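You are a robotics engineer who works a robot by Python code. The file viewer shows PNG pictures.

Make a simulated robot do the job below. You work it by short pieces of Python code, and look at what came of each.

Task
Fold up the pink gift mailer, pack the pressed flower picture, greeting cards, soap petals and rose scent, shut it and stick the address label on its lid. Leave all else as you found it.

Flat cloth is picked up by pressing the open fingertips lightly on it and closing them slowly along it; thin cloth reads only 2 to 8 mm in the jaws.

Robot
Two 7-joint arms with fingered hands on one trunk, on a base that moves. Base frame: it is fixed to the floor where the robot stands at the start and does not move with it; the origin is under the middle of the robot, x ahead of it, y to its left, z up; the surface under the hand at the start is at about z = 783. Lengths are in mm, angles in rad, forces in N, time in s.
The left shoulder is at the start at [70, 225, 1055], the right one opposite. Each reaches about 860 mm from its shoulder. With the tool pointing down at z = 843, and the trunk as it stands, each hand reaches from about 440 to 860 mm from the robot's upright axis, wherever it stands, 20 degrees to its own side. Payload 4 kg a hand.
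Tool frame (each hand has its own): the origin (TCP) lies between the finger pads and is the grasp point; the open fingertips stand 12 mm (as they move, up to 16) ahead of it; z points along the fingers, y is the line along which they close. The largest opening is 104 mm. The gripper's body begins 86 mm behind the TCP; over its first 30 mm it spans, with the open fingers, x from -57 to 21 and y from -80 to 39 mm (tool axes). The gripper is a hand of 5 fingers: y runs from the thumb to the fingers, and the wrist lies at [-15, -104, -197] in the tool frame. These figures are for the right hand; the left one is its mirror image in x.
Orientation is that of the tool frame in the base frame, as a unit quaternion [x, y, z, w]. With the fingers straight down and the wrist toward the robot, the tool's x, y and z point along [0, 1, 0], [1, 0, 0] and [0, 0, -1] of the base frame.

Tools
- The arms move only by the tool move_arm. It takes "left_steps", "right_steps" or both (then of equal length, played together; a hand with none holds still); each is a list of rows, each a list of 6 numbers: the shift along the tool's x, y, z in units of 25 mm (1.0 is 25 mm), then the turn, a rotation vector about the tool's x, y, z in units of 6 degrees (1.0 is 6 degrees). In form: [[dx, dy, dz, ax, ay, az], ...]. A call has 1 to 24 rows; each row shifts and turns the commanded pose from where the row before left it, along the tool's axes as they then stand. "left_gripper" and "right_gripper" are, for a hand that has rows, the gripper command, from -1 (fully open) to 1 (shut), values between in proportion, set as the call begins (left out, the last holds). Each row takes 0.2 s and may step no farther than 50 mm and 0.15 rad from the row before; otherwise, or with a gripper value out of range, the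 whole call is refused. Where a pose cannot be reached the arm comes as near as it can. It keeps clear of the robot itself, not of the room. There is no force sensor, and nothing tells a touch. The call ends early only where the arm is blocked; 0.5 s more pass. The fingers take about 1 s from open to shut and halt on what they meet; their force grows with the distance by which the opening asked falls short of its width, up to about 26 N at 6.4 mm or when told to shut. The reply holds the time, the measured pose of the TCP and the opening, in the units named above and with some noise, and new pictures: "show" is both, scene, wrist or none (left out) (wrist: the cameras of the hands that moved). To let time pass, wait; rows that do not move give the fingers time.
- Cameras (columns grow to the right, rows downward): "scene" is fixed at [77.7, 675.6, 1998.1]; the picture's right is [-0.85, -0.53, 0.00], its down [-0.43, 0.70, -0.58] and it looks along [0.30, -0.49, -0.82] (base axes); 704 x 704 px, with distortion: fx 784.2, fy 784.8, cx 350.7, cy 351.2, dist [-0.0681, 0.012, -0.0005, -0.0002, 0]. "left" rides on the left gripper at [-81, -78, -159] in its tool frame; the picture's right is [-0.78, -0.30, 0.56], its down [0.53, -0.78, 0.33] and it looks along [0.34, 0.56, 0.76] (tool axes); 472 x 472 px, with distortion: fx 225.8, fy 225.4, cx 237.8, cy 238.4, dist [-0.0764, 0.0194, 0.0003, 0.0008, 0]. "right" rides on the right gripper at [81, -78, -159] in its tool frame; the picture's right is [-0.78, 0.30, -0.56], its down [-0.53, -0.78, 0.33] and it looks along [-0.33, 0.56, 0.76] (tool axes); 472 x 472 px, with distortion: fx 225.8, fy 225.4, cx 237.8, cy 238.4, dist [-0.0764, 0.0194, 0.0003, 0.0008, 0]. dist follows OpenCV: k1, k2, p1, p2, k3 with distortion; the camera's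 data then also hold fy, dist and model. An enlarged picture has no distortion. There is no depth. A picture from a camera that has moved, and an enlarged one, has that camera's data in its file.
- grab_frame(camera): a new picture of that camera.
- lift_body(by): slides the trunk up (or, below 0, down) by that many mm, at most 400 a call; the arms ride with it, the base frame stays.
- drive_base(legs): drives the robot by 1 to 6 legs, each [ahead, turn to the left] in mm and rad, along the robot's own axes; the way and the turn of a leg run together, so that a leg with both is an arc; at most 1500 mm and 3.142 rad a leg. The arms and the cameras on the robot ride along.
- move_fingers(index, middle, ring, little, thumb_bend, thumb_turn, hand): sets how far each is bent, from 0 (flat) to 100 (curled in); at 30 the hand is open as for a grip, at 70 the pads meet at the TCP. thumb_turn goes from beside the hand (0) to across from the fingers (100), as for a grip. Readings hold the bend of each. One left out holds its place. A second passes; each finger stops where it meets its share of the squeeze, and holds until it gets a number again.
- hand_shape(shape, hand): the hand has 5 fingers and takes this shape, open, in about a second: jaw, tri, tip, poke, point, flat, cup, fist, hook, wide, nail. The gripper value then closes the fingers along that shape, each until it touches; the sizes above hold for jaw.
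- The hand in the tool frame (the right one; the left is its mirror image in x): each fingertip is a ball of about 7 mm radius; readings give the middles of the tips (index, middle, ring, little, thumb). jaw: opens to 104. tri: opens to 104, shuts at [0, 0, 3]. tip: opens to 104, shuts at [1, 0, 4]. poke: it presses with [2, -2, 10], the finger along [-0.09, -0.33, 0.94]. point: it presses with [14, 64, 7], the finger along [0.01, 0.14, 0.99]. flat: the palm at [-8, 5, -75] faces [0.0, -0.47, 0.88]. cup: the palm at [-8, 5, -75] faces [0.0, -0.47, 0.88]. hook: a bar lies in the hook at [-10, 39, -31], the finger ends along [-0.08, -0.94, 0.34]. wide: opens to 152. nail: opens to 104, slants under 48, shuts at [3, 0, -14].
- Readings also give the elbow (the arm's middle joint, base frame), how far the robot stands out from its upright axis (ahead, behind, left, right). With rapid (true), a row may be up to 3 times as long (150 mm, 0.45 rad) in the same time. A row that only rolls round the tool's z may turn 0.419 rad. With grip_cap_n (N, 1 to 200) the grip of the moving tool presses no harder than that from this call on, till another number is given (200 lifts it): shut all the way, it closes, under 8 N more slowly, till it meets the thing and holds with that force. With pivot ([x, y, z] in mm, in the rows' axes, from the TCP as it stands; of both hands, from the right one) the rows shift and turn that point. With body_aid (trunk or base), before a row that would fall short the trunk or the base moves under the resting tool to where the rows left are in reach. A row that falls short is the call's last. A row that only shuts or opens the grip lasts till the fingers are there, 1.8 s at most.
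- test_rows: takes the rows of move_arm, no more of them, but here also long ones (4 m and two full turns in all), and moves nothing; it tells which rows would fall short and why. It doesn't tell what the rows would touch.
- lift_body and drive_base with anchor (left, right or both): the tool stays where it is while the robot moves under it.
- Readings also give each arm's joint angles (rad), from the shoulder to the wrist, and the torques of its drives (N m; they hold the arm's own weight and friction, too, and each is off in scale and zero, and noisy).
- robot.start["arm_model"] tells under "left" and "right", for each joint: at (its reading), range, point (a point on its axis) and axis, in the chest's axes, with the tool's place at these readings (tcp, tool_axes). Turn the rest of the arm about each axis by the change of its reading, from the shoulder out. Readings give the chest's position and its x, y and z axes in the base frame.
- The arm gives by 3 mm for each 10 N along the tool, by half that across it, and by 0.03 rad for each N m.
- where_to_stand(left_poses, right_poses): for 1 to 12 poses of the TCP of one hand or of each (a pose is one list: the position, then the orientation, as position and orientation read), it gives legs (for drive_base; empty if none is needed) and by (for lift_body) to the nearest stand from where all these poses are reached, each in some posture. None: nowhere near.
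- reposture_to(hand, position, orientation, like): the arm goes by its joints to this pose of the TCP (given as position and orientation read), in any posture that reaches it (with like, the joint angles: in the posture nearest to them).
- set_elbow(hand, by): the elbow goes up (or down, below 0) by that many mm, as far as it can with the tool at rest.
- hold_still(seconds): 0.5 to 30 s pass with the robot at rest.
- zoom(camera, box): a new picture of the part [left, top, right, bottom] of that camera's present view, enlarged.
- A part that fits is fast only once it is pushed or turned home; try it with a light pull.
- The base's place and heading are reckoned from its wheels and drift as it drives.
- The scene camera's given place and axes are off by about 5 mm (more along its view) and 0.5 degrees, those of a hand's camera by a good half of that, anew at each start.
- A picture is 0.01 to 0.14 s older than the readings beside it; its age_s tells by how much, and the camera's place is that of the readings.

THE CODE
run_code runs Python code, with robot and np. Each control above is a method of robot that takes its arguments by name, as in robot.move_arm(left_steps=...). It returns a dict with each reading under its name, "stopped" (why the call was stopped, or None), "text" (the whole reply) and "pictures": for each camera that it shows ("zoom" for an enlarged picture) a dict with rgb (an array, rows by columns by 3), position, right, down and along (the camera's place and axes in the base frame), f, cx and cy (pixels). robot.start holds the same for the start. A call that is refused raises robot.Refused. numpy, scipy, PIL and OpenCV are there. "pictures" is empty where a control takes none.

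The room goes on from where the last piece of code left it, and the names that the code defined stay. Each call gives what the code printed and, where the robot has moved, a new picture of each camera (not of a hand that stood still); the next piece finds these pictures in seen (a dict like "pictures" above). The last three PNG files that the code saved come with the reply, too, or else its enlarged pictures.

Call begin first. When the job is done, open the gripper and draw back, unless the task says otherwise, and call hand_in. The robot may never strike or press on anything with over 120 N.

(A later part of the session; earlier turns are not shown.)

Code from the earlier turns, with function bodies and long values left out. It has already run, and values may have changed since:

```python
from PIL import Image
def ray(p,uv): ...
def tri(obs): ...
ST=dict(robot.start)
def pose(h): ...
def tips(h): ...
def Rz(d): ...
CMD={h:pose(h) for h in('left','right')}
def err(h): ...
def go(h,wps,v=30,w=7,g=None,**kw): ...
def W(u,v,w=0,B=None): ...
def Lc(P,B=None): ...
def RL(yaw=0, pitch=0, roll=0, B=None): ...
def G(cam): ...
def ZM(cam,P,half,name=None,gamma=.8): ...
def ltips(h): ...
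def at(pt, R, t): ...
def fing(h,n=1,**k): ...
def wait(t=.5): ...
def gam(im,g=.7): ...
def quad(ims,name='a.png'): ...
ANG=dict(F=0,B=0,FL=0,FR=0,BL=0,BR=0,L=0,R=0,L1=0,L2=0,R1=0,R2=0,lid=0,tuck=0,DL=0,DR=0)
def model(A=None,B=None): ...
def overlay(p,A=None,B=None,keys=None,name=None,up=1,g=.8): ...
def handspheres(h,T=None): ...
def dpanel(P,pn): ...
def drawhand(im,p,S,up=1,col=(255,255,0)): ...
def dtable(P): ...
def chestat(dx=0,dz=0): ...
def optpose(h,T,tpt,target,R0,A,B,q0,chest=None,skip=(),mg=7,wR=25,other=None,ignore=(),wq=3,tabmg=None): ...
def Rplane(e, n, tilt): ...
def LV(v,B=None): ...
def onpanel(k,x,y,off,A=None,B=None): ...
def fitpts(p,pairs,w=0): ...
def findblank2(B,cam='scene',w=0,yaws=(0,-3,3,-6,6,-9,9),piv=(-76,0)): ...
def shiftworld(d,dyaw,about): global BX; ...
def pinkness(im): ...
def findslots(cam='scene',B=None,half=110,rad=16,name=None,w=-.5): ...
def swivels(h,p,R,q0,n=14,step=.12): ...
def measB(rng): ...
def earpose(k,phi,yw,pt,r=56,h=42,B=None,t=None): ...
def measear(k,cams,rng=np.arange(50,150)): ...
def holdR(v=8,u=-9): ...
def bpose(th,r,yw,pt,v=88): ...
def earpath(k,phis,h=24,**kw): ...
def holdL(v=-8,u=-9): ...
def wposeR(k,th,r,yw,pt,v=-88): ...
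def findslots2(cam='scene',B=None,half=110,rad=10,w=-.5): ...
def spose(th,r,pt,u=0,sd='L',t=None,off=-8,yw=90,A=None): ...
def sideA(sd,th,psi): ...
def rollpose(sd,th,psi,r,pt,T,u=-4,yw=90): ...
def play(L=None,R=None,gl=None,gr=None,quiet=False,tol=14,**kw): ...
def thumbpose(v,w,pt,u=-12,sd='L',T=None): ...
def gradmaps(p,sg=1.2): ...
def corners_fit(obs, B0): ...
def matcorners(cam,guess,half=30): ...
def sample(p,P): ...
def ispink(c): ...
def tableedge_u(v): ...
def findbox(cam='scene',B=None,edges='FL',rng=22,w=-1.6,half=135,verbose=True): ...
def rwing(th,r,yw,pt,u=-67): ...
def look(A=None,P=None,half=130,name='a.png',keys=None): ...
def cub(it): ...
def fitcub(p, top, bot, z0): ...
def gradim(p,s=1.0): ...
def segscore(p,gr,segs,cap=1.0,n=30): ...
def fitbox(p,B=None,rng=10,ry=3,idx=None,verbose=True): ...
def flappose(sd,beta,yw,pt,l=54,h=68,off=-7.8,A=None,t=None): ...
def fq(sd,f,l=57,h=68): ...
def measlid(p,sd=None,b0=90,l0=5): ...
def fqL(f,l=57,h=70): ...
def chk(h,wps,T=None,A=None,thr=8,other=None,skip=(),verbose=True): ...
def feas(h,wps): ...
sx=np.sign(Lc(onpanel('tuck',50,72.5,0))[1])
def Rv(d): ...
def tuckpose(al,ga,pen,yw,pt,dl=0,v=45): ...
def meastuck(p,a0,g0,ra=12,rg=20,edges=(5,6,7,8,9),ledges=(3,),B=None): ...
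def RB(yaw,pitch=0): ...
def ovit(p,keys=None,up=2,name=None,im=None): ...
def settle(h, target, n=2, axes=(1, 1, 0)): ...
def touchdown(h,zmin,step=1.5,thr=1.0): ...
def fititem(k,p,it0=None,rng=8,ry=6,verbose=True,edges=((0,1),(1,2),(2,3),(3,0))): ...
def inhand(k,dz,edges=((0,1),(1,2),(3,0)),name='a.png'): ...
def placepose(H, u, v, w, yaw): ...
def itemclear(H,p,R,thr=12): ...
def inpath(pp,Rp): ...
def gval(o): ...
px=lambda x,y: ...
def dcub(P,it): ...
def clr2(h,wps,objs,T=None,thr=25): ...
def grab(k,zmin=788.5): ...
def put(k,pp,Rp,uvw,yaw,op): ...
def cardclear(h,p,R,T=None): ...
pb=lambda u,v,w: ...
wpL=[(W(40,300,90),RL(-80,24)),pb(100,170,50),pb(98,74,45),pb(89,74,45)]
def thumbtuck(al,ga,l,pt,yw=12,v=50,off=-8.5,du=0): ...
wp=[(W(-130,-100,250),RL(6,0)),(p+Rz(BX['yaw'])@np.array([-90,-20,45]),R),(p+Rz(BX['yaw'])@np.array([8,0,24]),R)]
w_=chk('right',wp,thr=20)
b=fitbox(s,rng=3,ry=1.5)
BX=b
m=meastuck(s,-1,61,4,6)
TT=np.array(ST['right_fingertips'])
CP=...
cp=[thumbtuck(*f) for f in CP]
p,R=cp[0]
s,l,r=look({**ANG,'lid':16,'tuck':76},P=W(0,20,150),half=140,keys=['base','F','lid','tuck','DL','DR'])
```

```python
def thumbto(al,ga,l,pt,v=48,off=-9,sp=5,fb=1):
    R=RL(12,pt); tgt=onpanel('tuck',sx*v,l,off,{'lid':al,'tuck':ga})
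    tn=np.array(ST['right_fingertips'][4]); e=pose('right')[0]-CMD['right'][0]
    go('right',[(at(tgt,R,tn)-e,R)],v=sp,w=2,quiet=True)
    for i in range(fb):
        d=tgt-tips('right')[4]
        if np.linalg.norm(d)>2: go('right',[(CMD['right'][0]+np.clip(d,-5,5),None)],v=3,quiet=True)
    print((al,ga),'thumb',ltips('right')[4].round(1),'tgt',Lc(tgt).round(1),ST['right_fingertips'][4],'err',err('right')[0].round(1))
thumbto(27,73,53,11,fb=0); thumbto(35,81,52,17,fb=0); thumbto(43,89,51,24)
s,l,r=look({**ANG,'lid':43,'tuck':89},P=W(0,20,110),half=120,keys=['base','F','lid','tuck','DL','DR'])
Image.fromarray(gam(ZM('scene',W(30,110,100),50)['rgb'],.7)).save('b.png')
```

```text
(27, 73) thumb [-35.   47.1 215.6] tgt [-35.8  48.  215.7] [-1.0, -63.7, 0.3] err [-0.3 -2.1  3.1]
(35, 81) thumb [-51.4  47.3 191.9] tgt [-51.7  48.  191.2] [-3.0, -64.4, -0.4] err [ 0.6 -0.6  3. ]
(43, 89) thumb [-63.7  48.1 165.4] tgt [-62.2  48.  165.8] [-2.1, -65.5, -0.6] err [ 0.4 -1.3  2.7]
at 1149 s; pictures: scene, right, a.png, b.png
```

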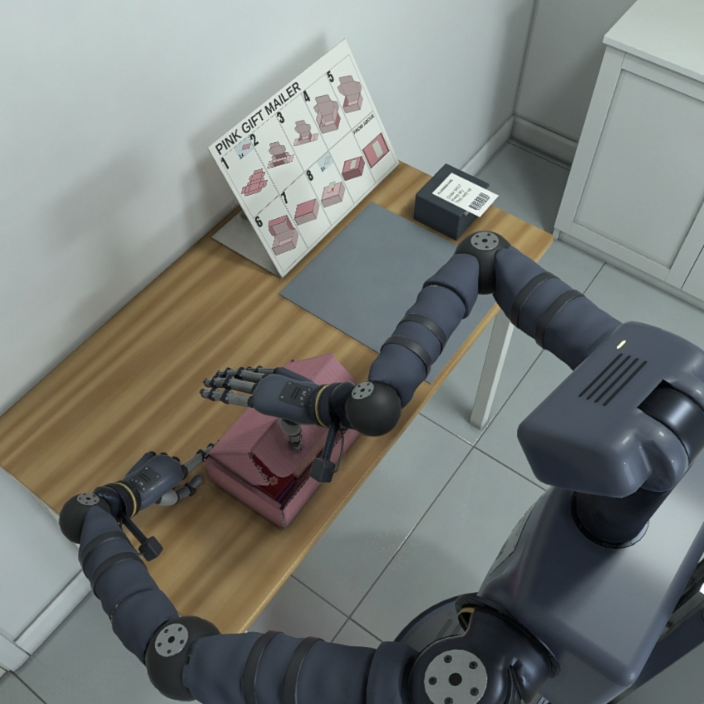

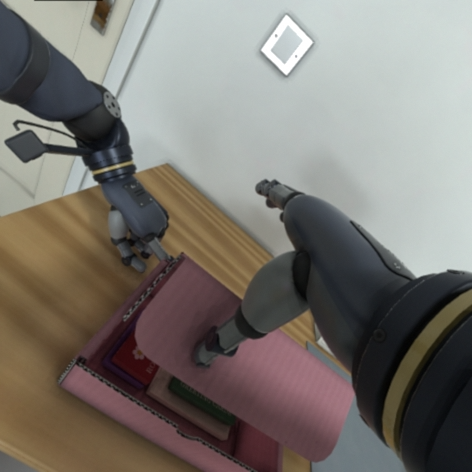

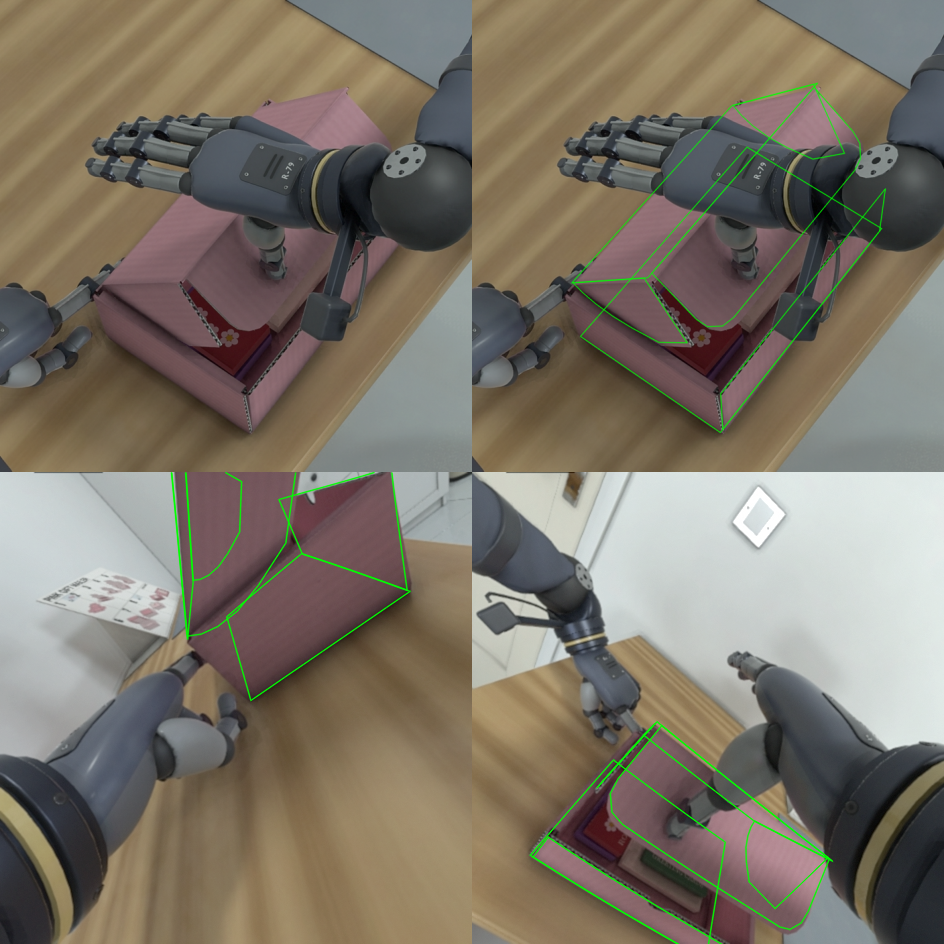

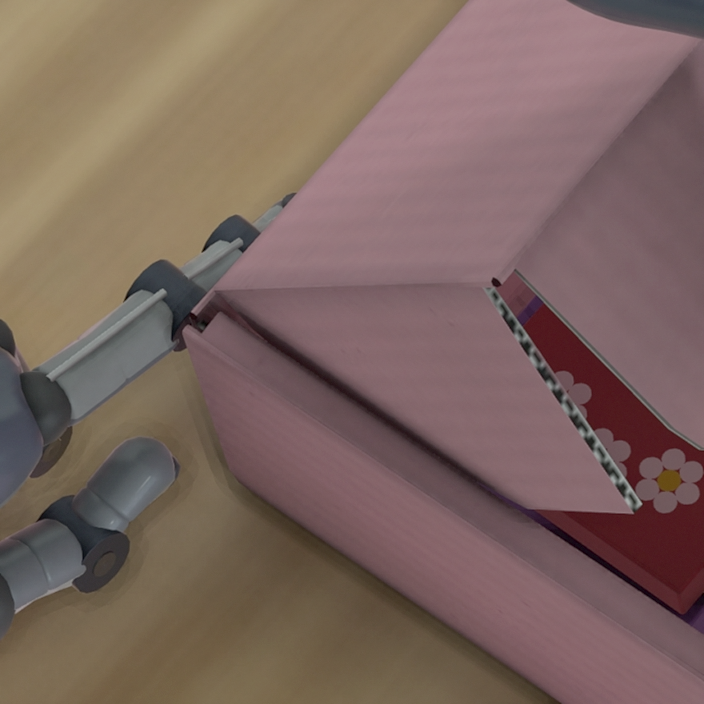

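```python
thumbto(50,95,50,30,fb=0); thumbto(56,100,49,35,fb=0); thumbto(61,101,49,38)
s,l,r=look({**ANG,'lid':61,'tuck':101},P=W(0,20,90),half=120,keys=['base','F','lid','tuck','DL','DR'])
Image.fromarray(gam(ZM('scene',W(-65,85,100),40)['rgb'],.7)).save('b.png')
z=ZM('right',W(-75,70,85),80); overlay(z,{**ANG,'lid':61,'tuck':101},keys=['F','tuck'],name='c.png',up=1.6,g=.6)
```

```text
(50, 95) thumb [-69.8  49.8 145.7] tgt [-67.9  48.  144.4] [-1.1, -65.2, -1.5] err [-0.9 -0.4  2.8]
(56, 100) thumb [-71.9  48.8 127.3] tgt [-70.2  48.  126.7] [1.5, -66.0, -1.5] err [-1.2 -2.2  3.5]
(61, 101) thumb [-72.4  48.1 111.8] tgt [-73.1  48.  113. ] [0.4, -65.3, -0.7] err [-1.4 -1.3  2.1]
at 1152 s; pictures: scene, right, a.png, b.png, c.png
```

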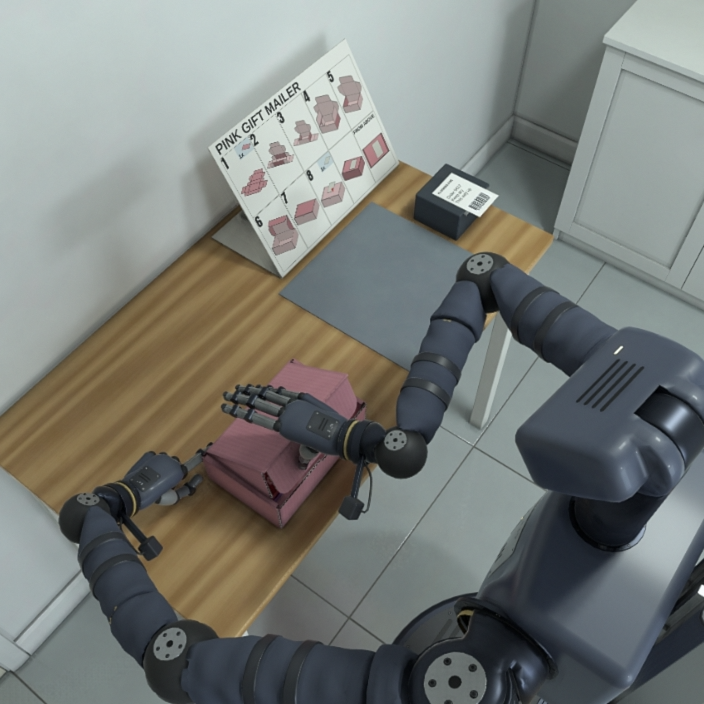

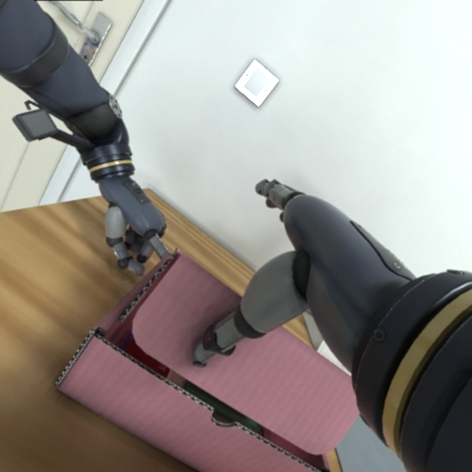

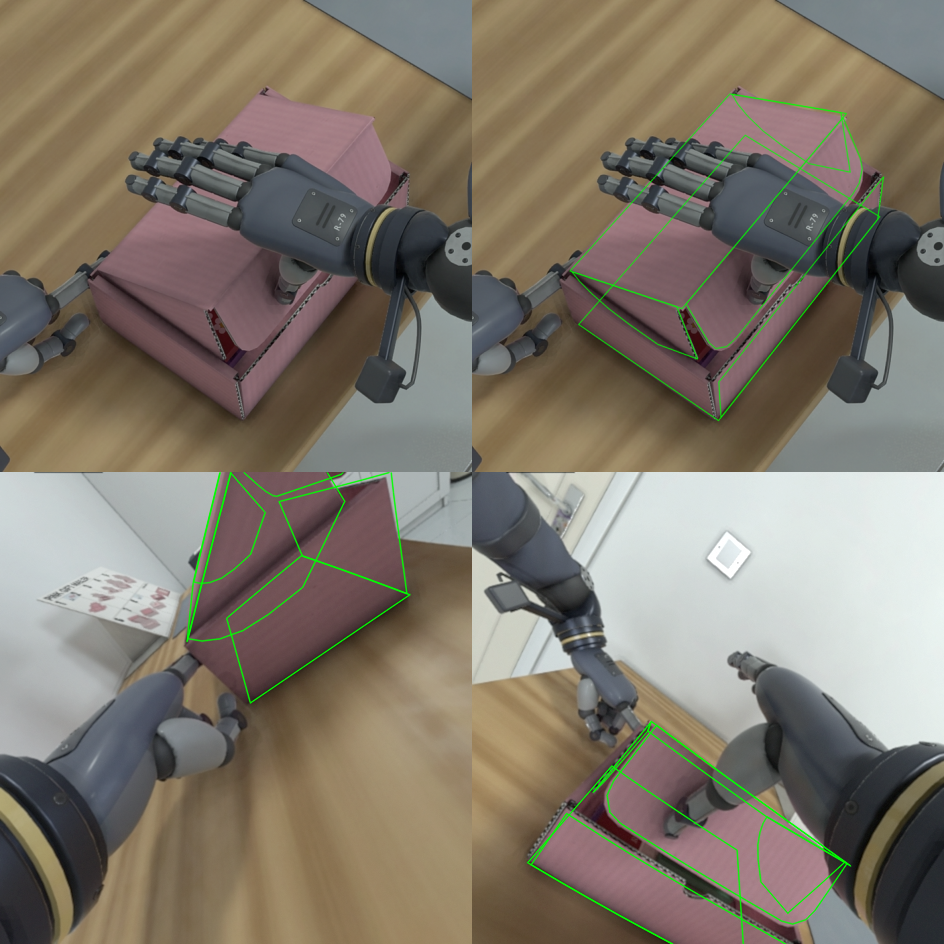

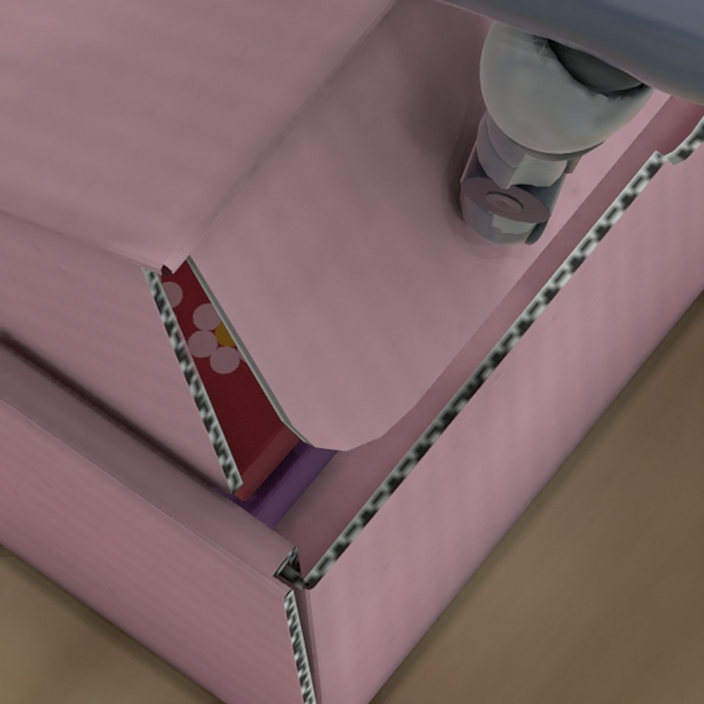

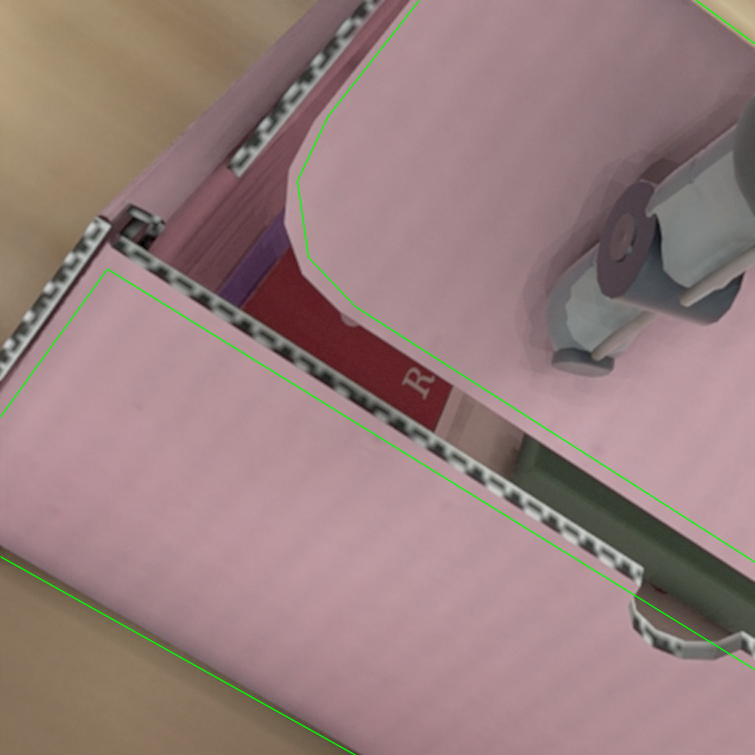

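```python
zsc=ZM('scene',W(-65,85,100),40); zrr=ZM('right',W(-75,70,85),80)
f=lambda x,y:((x+.5)/1.6-.5,(y+.5)/1.6-.5)
for nm,a,b in [('wall corner',(307,584),f(119,241)),('notch',(659,156),f(641,577)),('tuck81',(384,437),f(350,316)),('tuck92',(345,450),f(303,268))]:
    X,e=tri([(zsc,a),(zrr,b)]); print(nm,Lc(X).round(1),np.round(e,1))
print(ltips('left')[0].round(1))
```

```text
wall corner [-76.6 117.2  77.3] [0.2 0.2]
notch [-78.   13.6  77.5] [0.3 0.3]
tuck81 [-69.2  83.3  78.1] [4.2 4.2]
tuck92 [-66.5  92.4  79.8] [1.7 1.7]
[89.8 74.4 46.7]
at 1152 s; pictures: 1794_zoom.png, 1796_zoom.png
```

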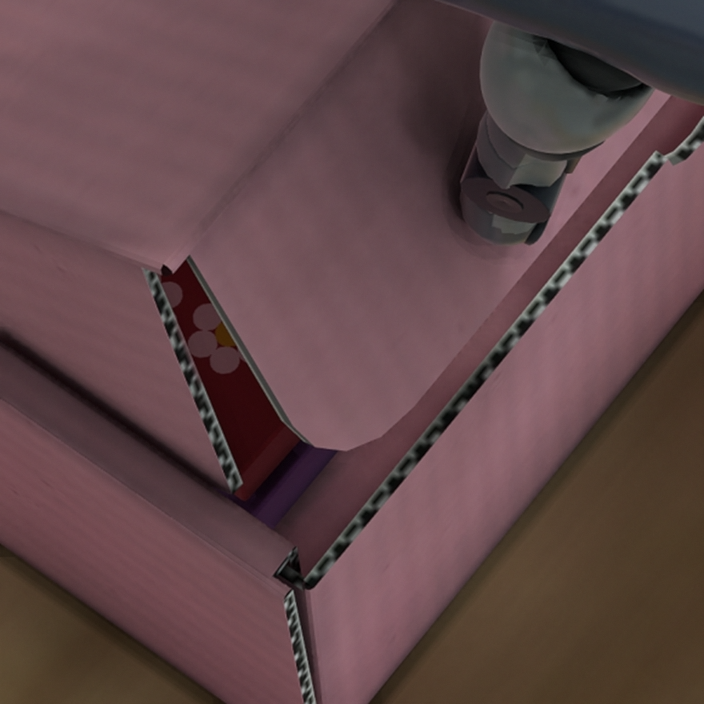

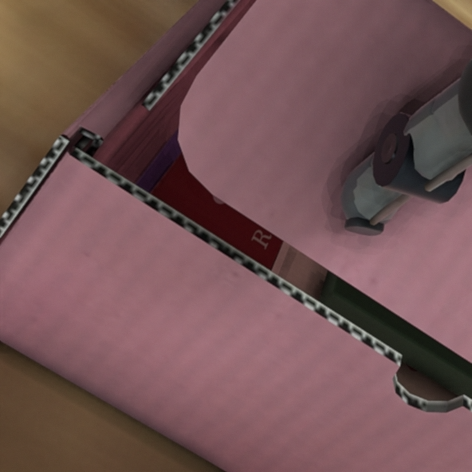

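```python
def lineX(p1,a1,p2,a2,vs=(80,0,-80)):
    N=[];D=[]
    for p,a in((p1,a1),(p2,a2)):
        r=ray(p,a); n=np.cross(r[0],r[1]); n/=np.linalg.norm(n); N.append(n); D.append(n@np.array(p['position']))
    ev=Rz(BX['yaw'])[:,1]
    return [Lc(np.linalg.solve(np.array(N+[ev]),np.array(D+[ev@BX['c']+v]))).round(1).tolist() for v in vs]
print('tuck edge',lineX(zsc,[(384,437),(669,95)],zrr,[(224,201),(471,354)]))
print('wall top',lineX(zsc,[(307,584),(659,156)],zrr,[(75,151),(400,360)]))
print(Lc(zrr['position']).round(0))
zz=ZM('right',W(-75,-60,85),60,'a.png',.7); ZM('scene',W(-70,-90,90),40,'b.png',.7)
```

```text
tuck edge [[-74.0, 80.0, 86.7], [-76.7, -0.0, 91.2], [-79.4, -80.0, 95.6]]
wall top [[-77.3, 80.0, 77.8], [-77.9, 0.0, 77.2], [-78.6, -80.0, 76.6]]
[-197.  103.  230.]
at 1152 s; pictures: a.png, b.png
```

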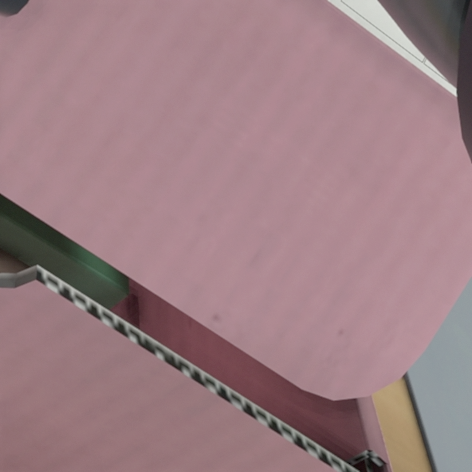

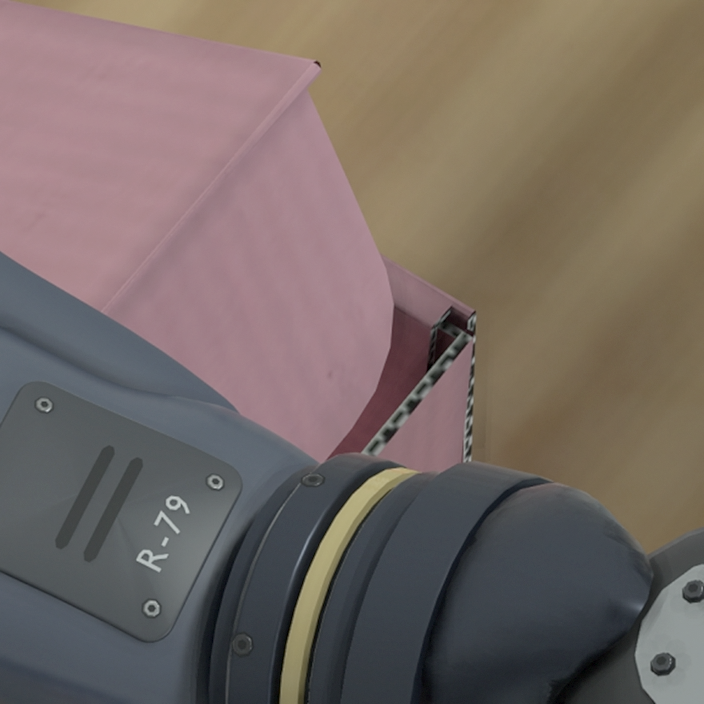

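```python
thumbto(61,105.5,49,38); thumbto(64,105.5,49,39)
zsc=ZM('scene',W(-65,85,95),40); zsr=ZM('scene',W(-70,-90,90),40); zrr=ZM('right',W(-75,70,85),80); zr2=ZM('right',W(-75,-60,85),60)
quad([gam(z['rgb'],.7) for z in(zsc,zsr,zrr,zr2)],'a.png')
```

```text
(61, 105.5) thumb [-70.3  48.5 110.3] tgt [-69.7  48.  111.1] [0.8, -65.7, -1.0] err [-1.2 -1.2  1.1]
(64, 105.5) thumb [-71.1  49.3 104.5] tgt [-71.3  48.  103.2] [0.7, -65.0, -0.8] err [-1.5  0.2  1.9]
at 1154 s; pictures: scene, right, a.png
```

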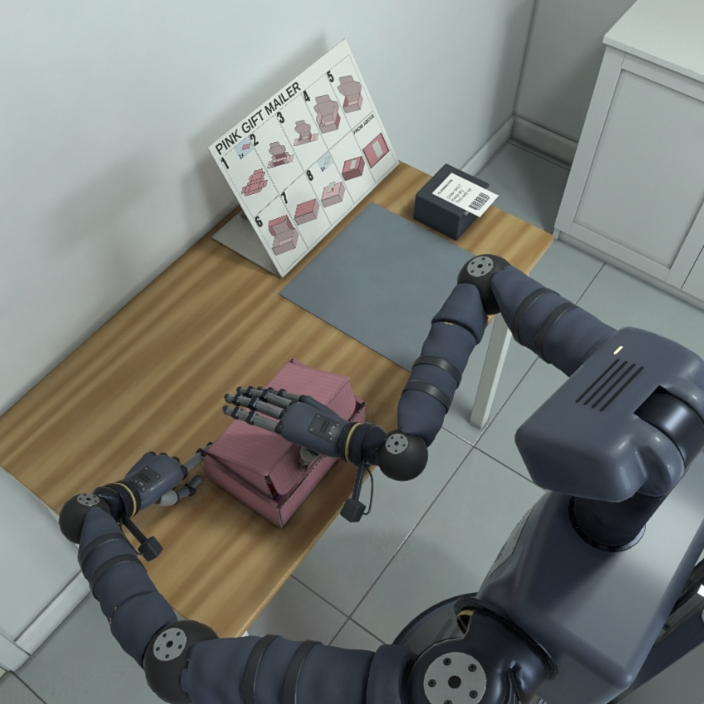

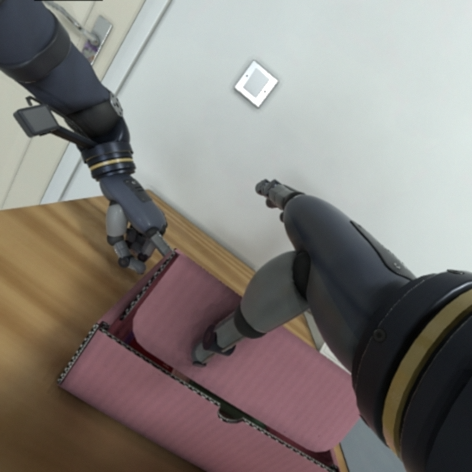

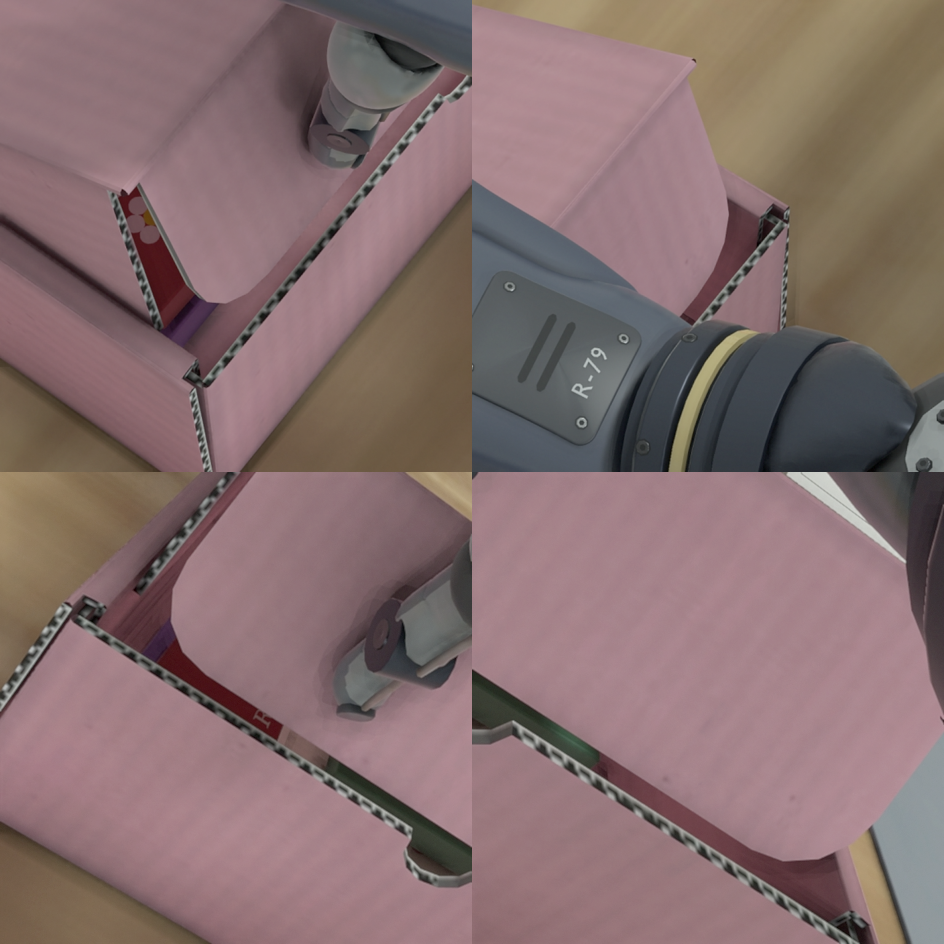

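```python
thumbto(67,104.5,49,40,fb=0); thumbto(69.5,102.5,49,41)
zsc=ZM('scene',W(-65,85,95),40); zsr=ZM('scene',W(-70,-90,90),40); zrr=ZM('right',W(-75,70,85),80); zr2=ZM('right',W(-75,-60,85),60)
quad([gam(z['rgb'],.7) for z in(zsc,zsr,zrr,zr2)],'a.png')
P,R=pose('right'); A={'lid':69.5,'tuck':102.5}
O,M=model(A)['lid'][0]
for bnd,(y,z) in {30:(59,3.5),40:(46,4),50:(33,4),60:(20,4),70:(7,4)}.items():
    X=P+R@np.array([-2,y,z]); print(bnd,Lc(X).round(0),(M.T@(X-O)).round(1))
```

```text
(67, 104.5) thumb [-72.6  48.1  95.7] tgt [-73.2  48.   95.6] [1.0, -65.3, 0.1] err [-0.9 -0.2  2.5]
(69.5, 102.5) thumb [-74.   46.9  89.3] tgt [-75.5  48.   89.5] [1.0, -65.3, 0.1] err [ 0.7 -1.5  2.1]
30 [ 21.  64. 168.] [-63.8  89.5 -60. ]
40 [ 12.  62. 159.] [-61.8  94.7 -48.2]
50 [  2.  60. 151.] [-59.8 100.2 -36.6]
60 [ -8.  58. 142.] [-57.7 105.8 -25.1]
70 [-17.  56. 134.] [-55.7 111.3 -13.5]
at 1156 s; pictures: scene, right, a.png
```

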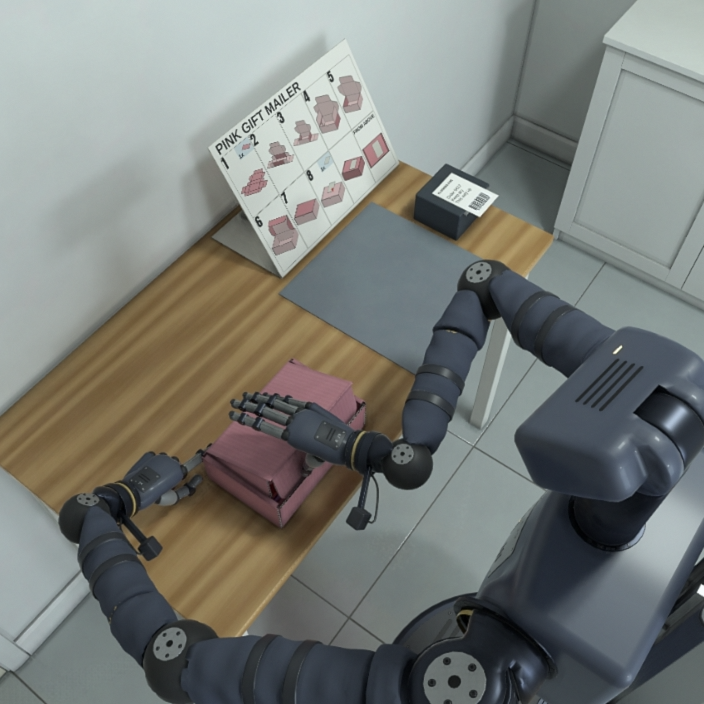

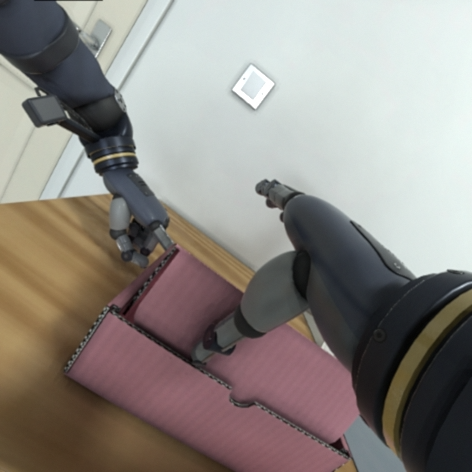

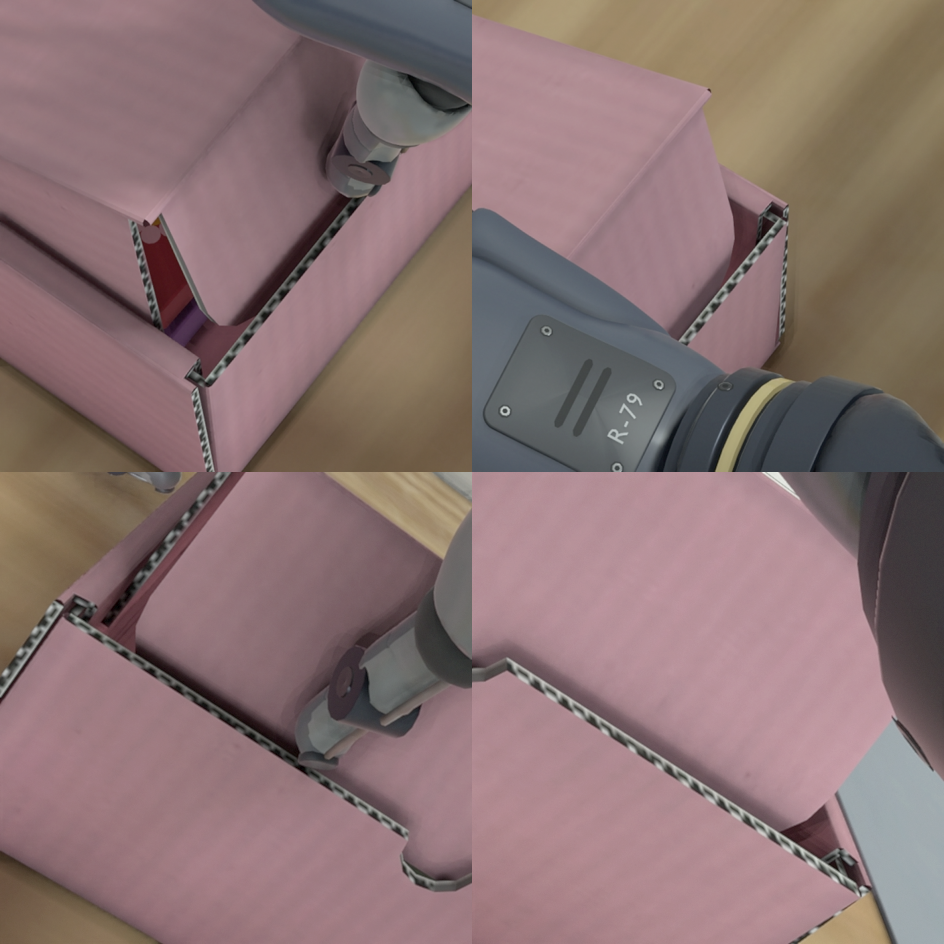

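```python
def lidrel(al):
    O,M=model({'lid':al})['lid'][0]; return ((tips('right')-O)@M).round(1)
fing('right',index=55,middle=55,ring=55,little=50); print(ST['right_bend'],ltips('right')[4].round(1))
fing('right',index=73,middle=73,ring=73,little=60); print(ST['right_bend'],ltips('right')[4].round(1),ST['right_fingertips']); print(lidrel(69.5))
s,l,r=look({**ANG,'lid':69.5,'tuck':102},P=W(-20,40,100),half=80,keys=['F','lid','tuck','DL'])
```

```text
[23.0, 24.0, 30.0, 43.0, 20.0, 97.0] [-75.8  47.1  89. ]
[45.0, 43.0, 52.0, 58.0, 34.0, 97.0] [-76.1  46.1  90.5] [[7.5, 34.3, 8.2], [-13.0, 39.2, 9.2], [-30.9, 28.6, 3.1], [-43.7, 24.1, -11.0], [0.4, -64.8, -1.3]]
[[-69.7  99.3 -34.4]
 [-50.6  92.5 -40. ]
 [-30.6  99.1 -34.8]
 [-15.5 111.2 -38.1]
 [-46.1 148.6  49.1]]
at 1159 s; pictures: scene, right, a.png
```

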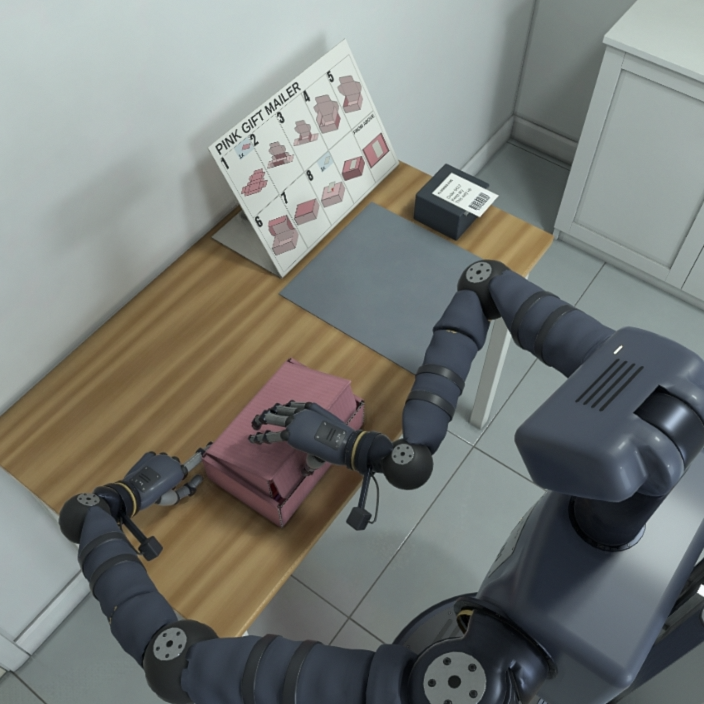

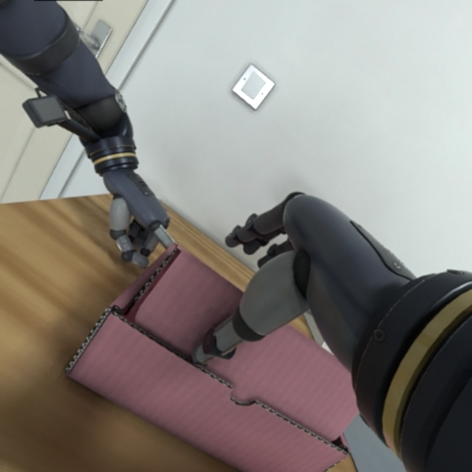

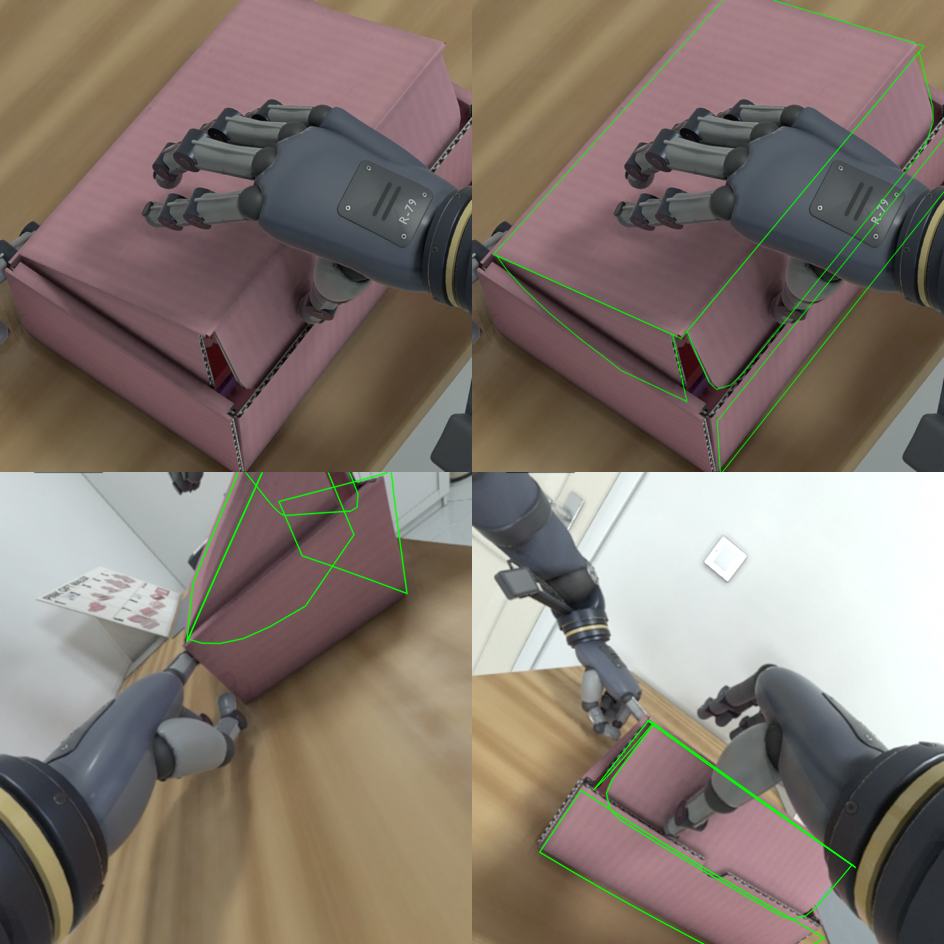

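```python
for i in range(3):
    fing('right',index=74,middle=74,ring=74,little=60); print(ST['right_bend'],ltips('right')[4].round(1),lidrel(69.5)[:3].tolist())
    if min(ST['right_bend'][:3])>69: break
print(ST['right_fingertips'])
s,l,r=look({**ANG,'lid':69.5,'tuck':102},P=W(-20,40,100),half=80,keys=['F','lid','tuck','DL'])
```

```text
[63.0, 69.0, 72.0, 60.0, 34.0, 97.0] [-75.   46.4  89.4] [[-65.2, 110.6, -15.5], [-47.4, 112.0, -17.9], [-29.0, 118.1, -15.1]]
[72.0, 74.0, 74.0, 60.0, 30.0, 97.0] [-76.4  45.1  89.7] [[-62.8, 117.5, -8.8], [-45.0, 121.6, -9.6], [-29.3, 121.4, -12.1]]
[[6.1, 2.4, 2.4], [-10.6, -1.4, -3.9], [-26.2, -1.6, -6.9], [-43.4, 23.4, -12.5], [-0.6, -66.0, -1.2]]
at 1161 s; pictures: scene, right, a.png
```

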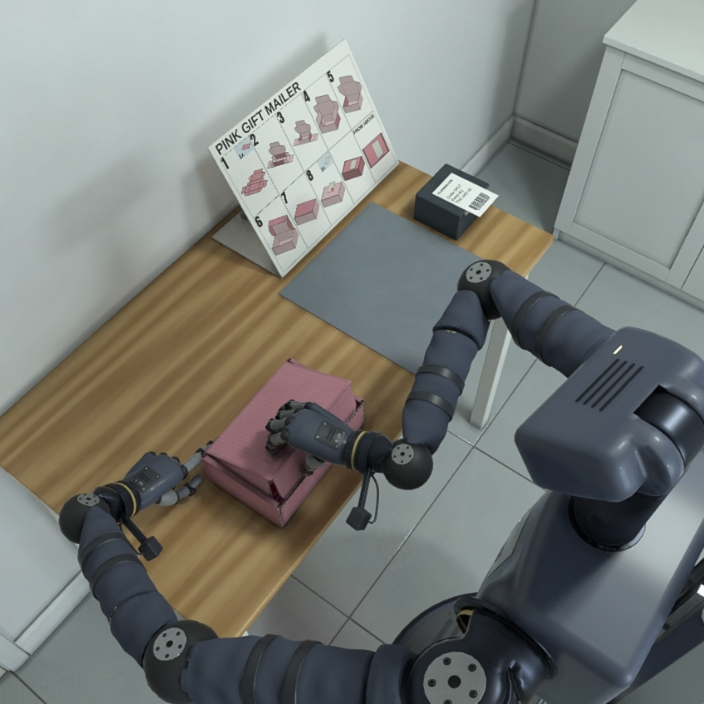

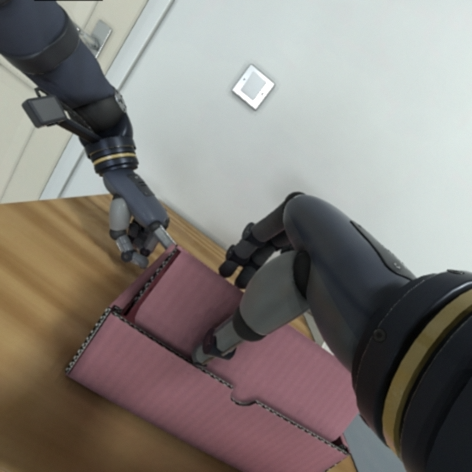

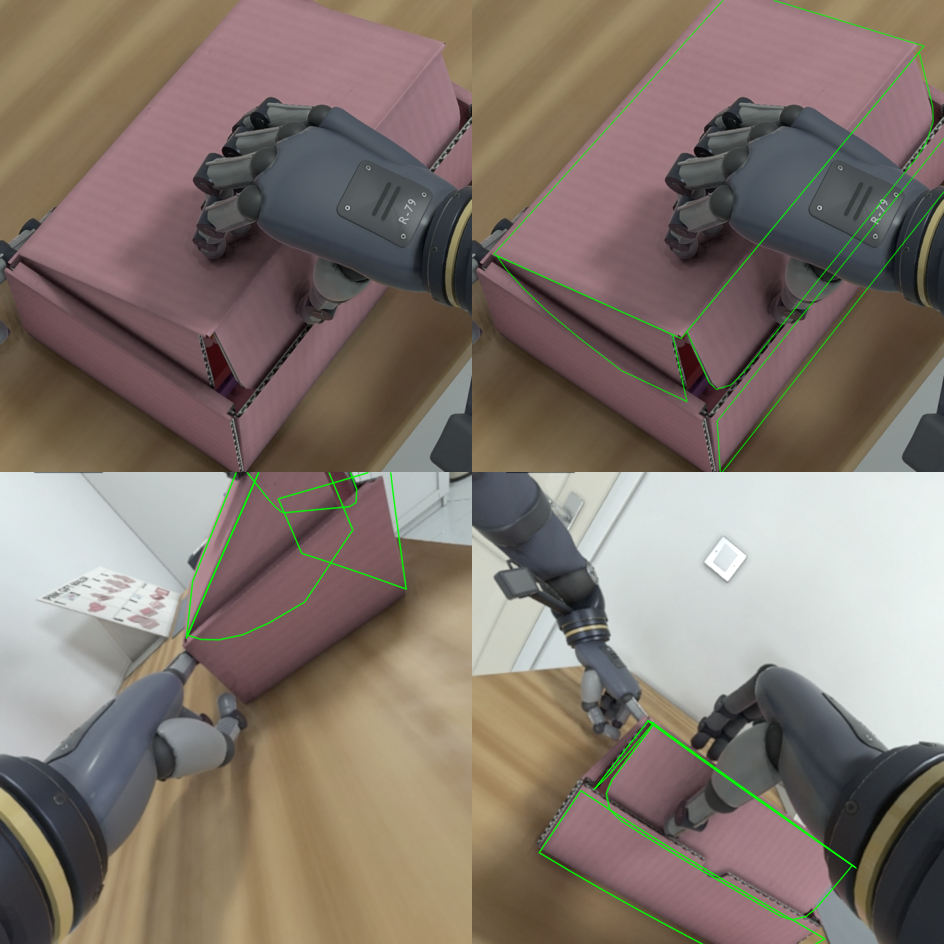

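```python
ti_=np.array(ST['right_fingertips'][0]); R0=CMD['right'][1]; e=pose('right')[0]-CMD['right'][0]
x0,r0,n0=lidrel(69.5)[0]
def lidpose(al,dl,off=-8.0,r=None):
    R=Rv(dl)@R0; return at(onpanel('lid',x0,r or r0,off,{'lid':al}),R,ti_),R
seq=[lidpose(70.5,-6),lidpose(71.5,-14),lidpose(73,-20)]
go('right',seq,v=4,w=2); print(ltips('right')[[0,4]].round(1))
go('right',[lidpose(a,-22) for a in(77,81,85)],v=4,w=2); print(ltips('right')[[0,4]].round(1),ST['right_fingertips'][:2])
s,l,r=look({**ANG,'lid':84,'tuck':93},P=W(0,10,80),half=110,keys=['F','lid','tuck','DL'])
```

```text
right loc [-28.9  54.4 127. ] err [ 1.  -1.8  1.7] [-0.3 -0.2 -0.2] open 48.9 q [ 1.32  0.41 -1.64  2.12  0.27 -1.46  1.6 ] marg 0.39 elb [ 313. -117. 1064.]
[[-31.2  60.5 128.4]
 [-86.1  43.7 104.3]]
right loc [-35.2  53.7 103.7] err [ 2.  -2.5  1.8] [ 0.  -0.1 -0.2] open 44.9 q [ 1.29  0.41 -1.66  2.1   0.26 -1.43  1.62] marg 0.41 elb [ 311. -120. 1056.]
[[-40.6  57.9 103.7]
 [-94.1  43.6  82.8]] [[5.1, -4.4, -1.1], [-9.9, -1.3, -2.2]]
at 1166 s; pictures: scene, right, a.png
```

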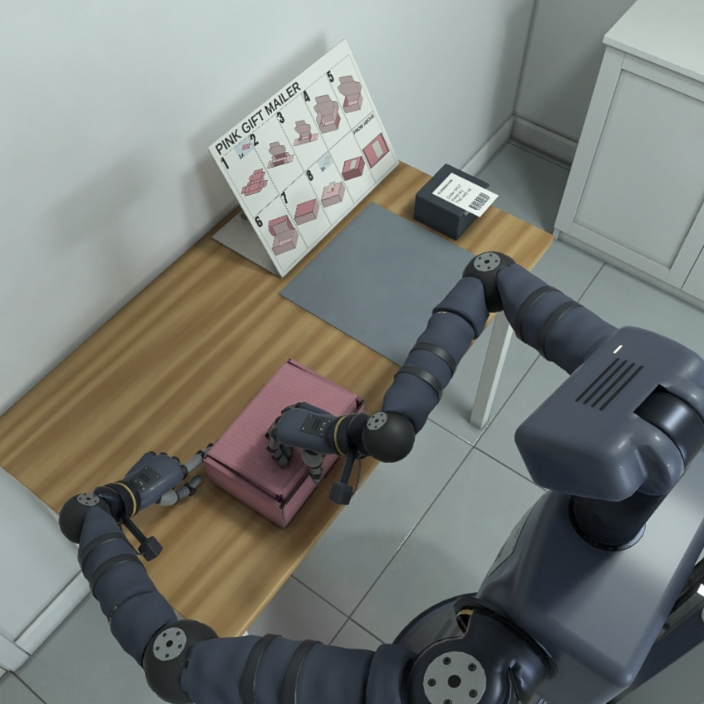

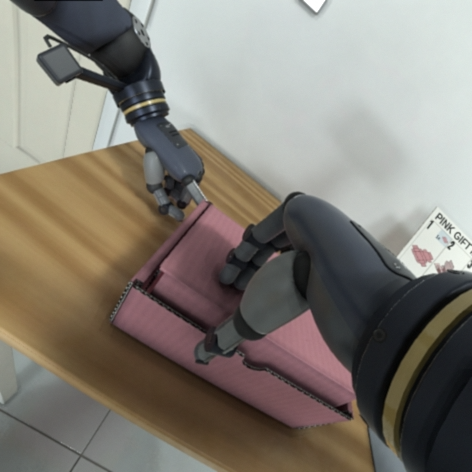

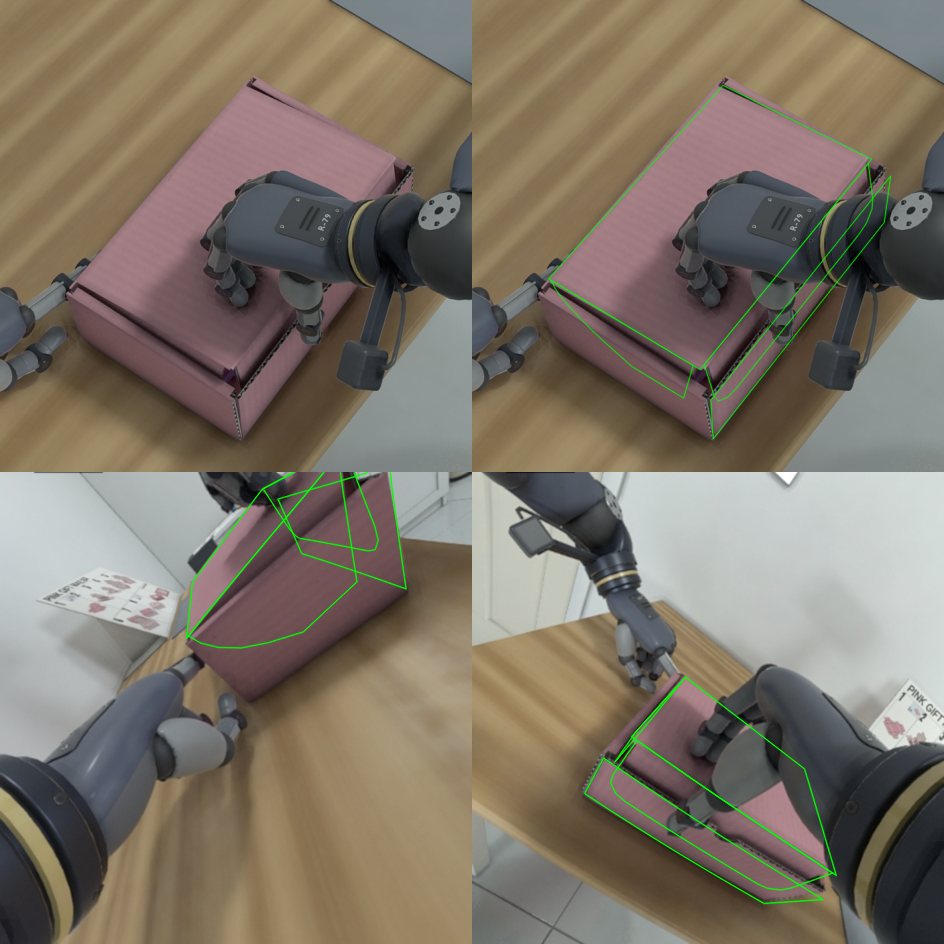

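```python
go('right',[lidpose(a,-26) for a in(89,92,95)],v=3,w=2); print(ltips('right')[[0,1,4]].round(1),ST['right_fingertips'][:2])
s1=ZM('scene',W(0,10,80),110); r1=G('right')
wait(1)
go('right',[(CMD['right'][0]+[0,0,20],None)],v=4,quiet=True); go('right',[(CMD['right'][0]+Rz(BX['yaw'])@np.array([-20,-30,60]),None)],v=12,quiet=True)
wait(1)
s2=ZM('scene',W(0,10,80),110); r2=G('right')
quad([gam(x['rgb'],.8) for x in(s1,r1,s2,r2)],'a.png')
```

```text
right loc [-38.3  55.   83.1] err [ 1.2 -1.2  1.5] [-0.1 -0.1 -0. ] open 44.5 q [ 1.26  0.41 -1.66  2.07  0.3  -1.4   1.61] marg 0.45 elb [ 310. -114. 1047.]
[[-43.4  58.6  85.4]
 [-38.2  44.8  84. ]
 [-98.1  44.2  66.1]] [[4.7, -3.7, -3.0], [-9.9, -1.3, -2.2]]
at 1173 s; pictures: scene, right, a.png
```

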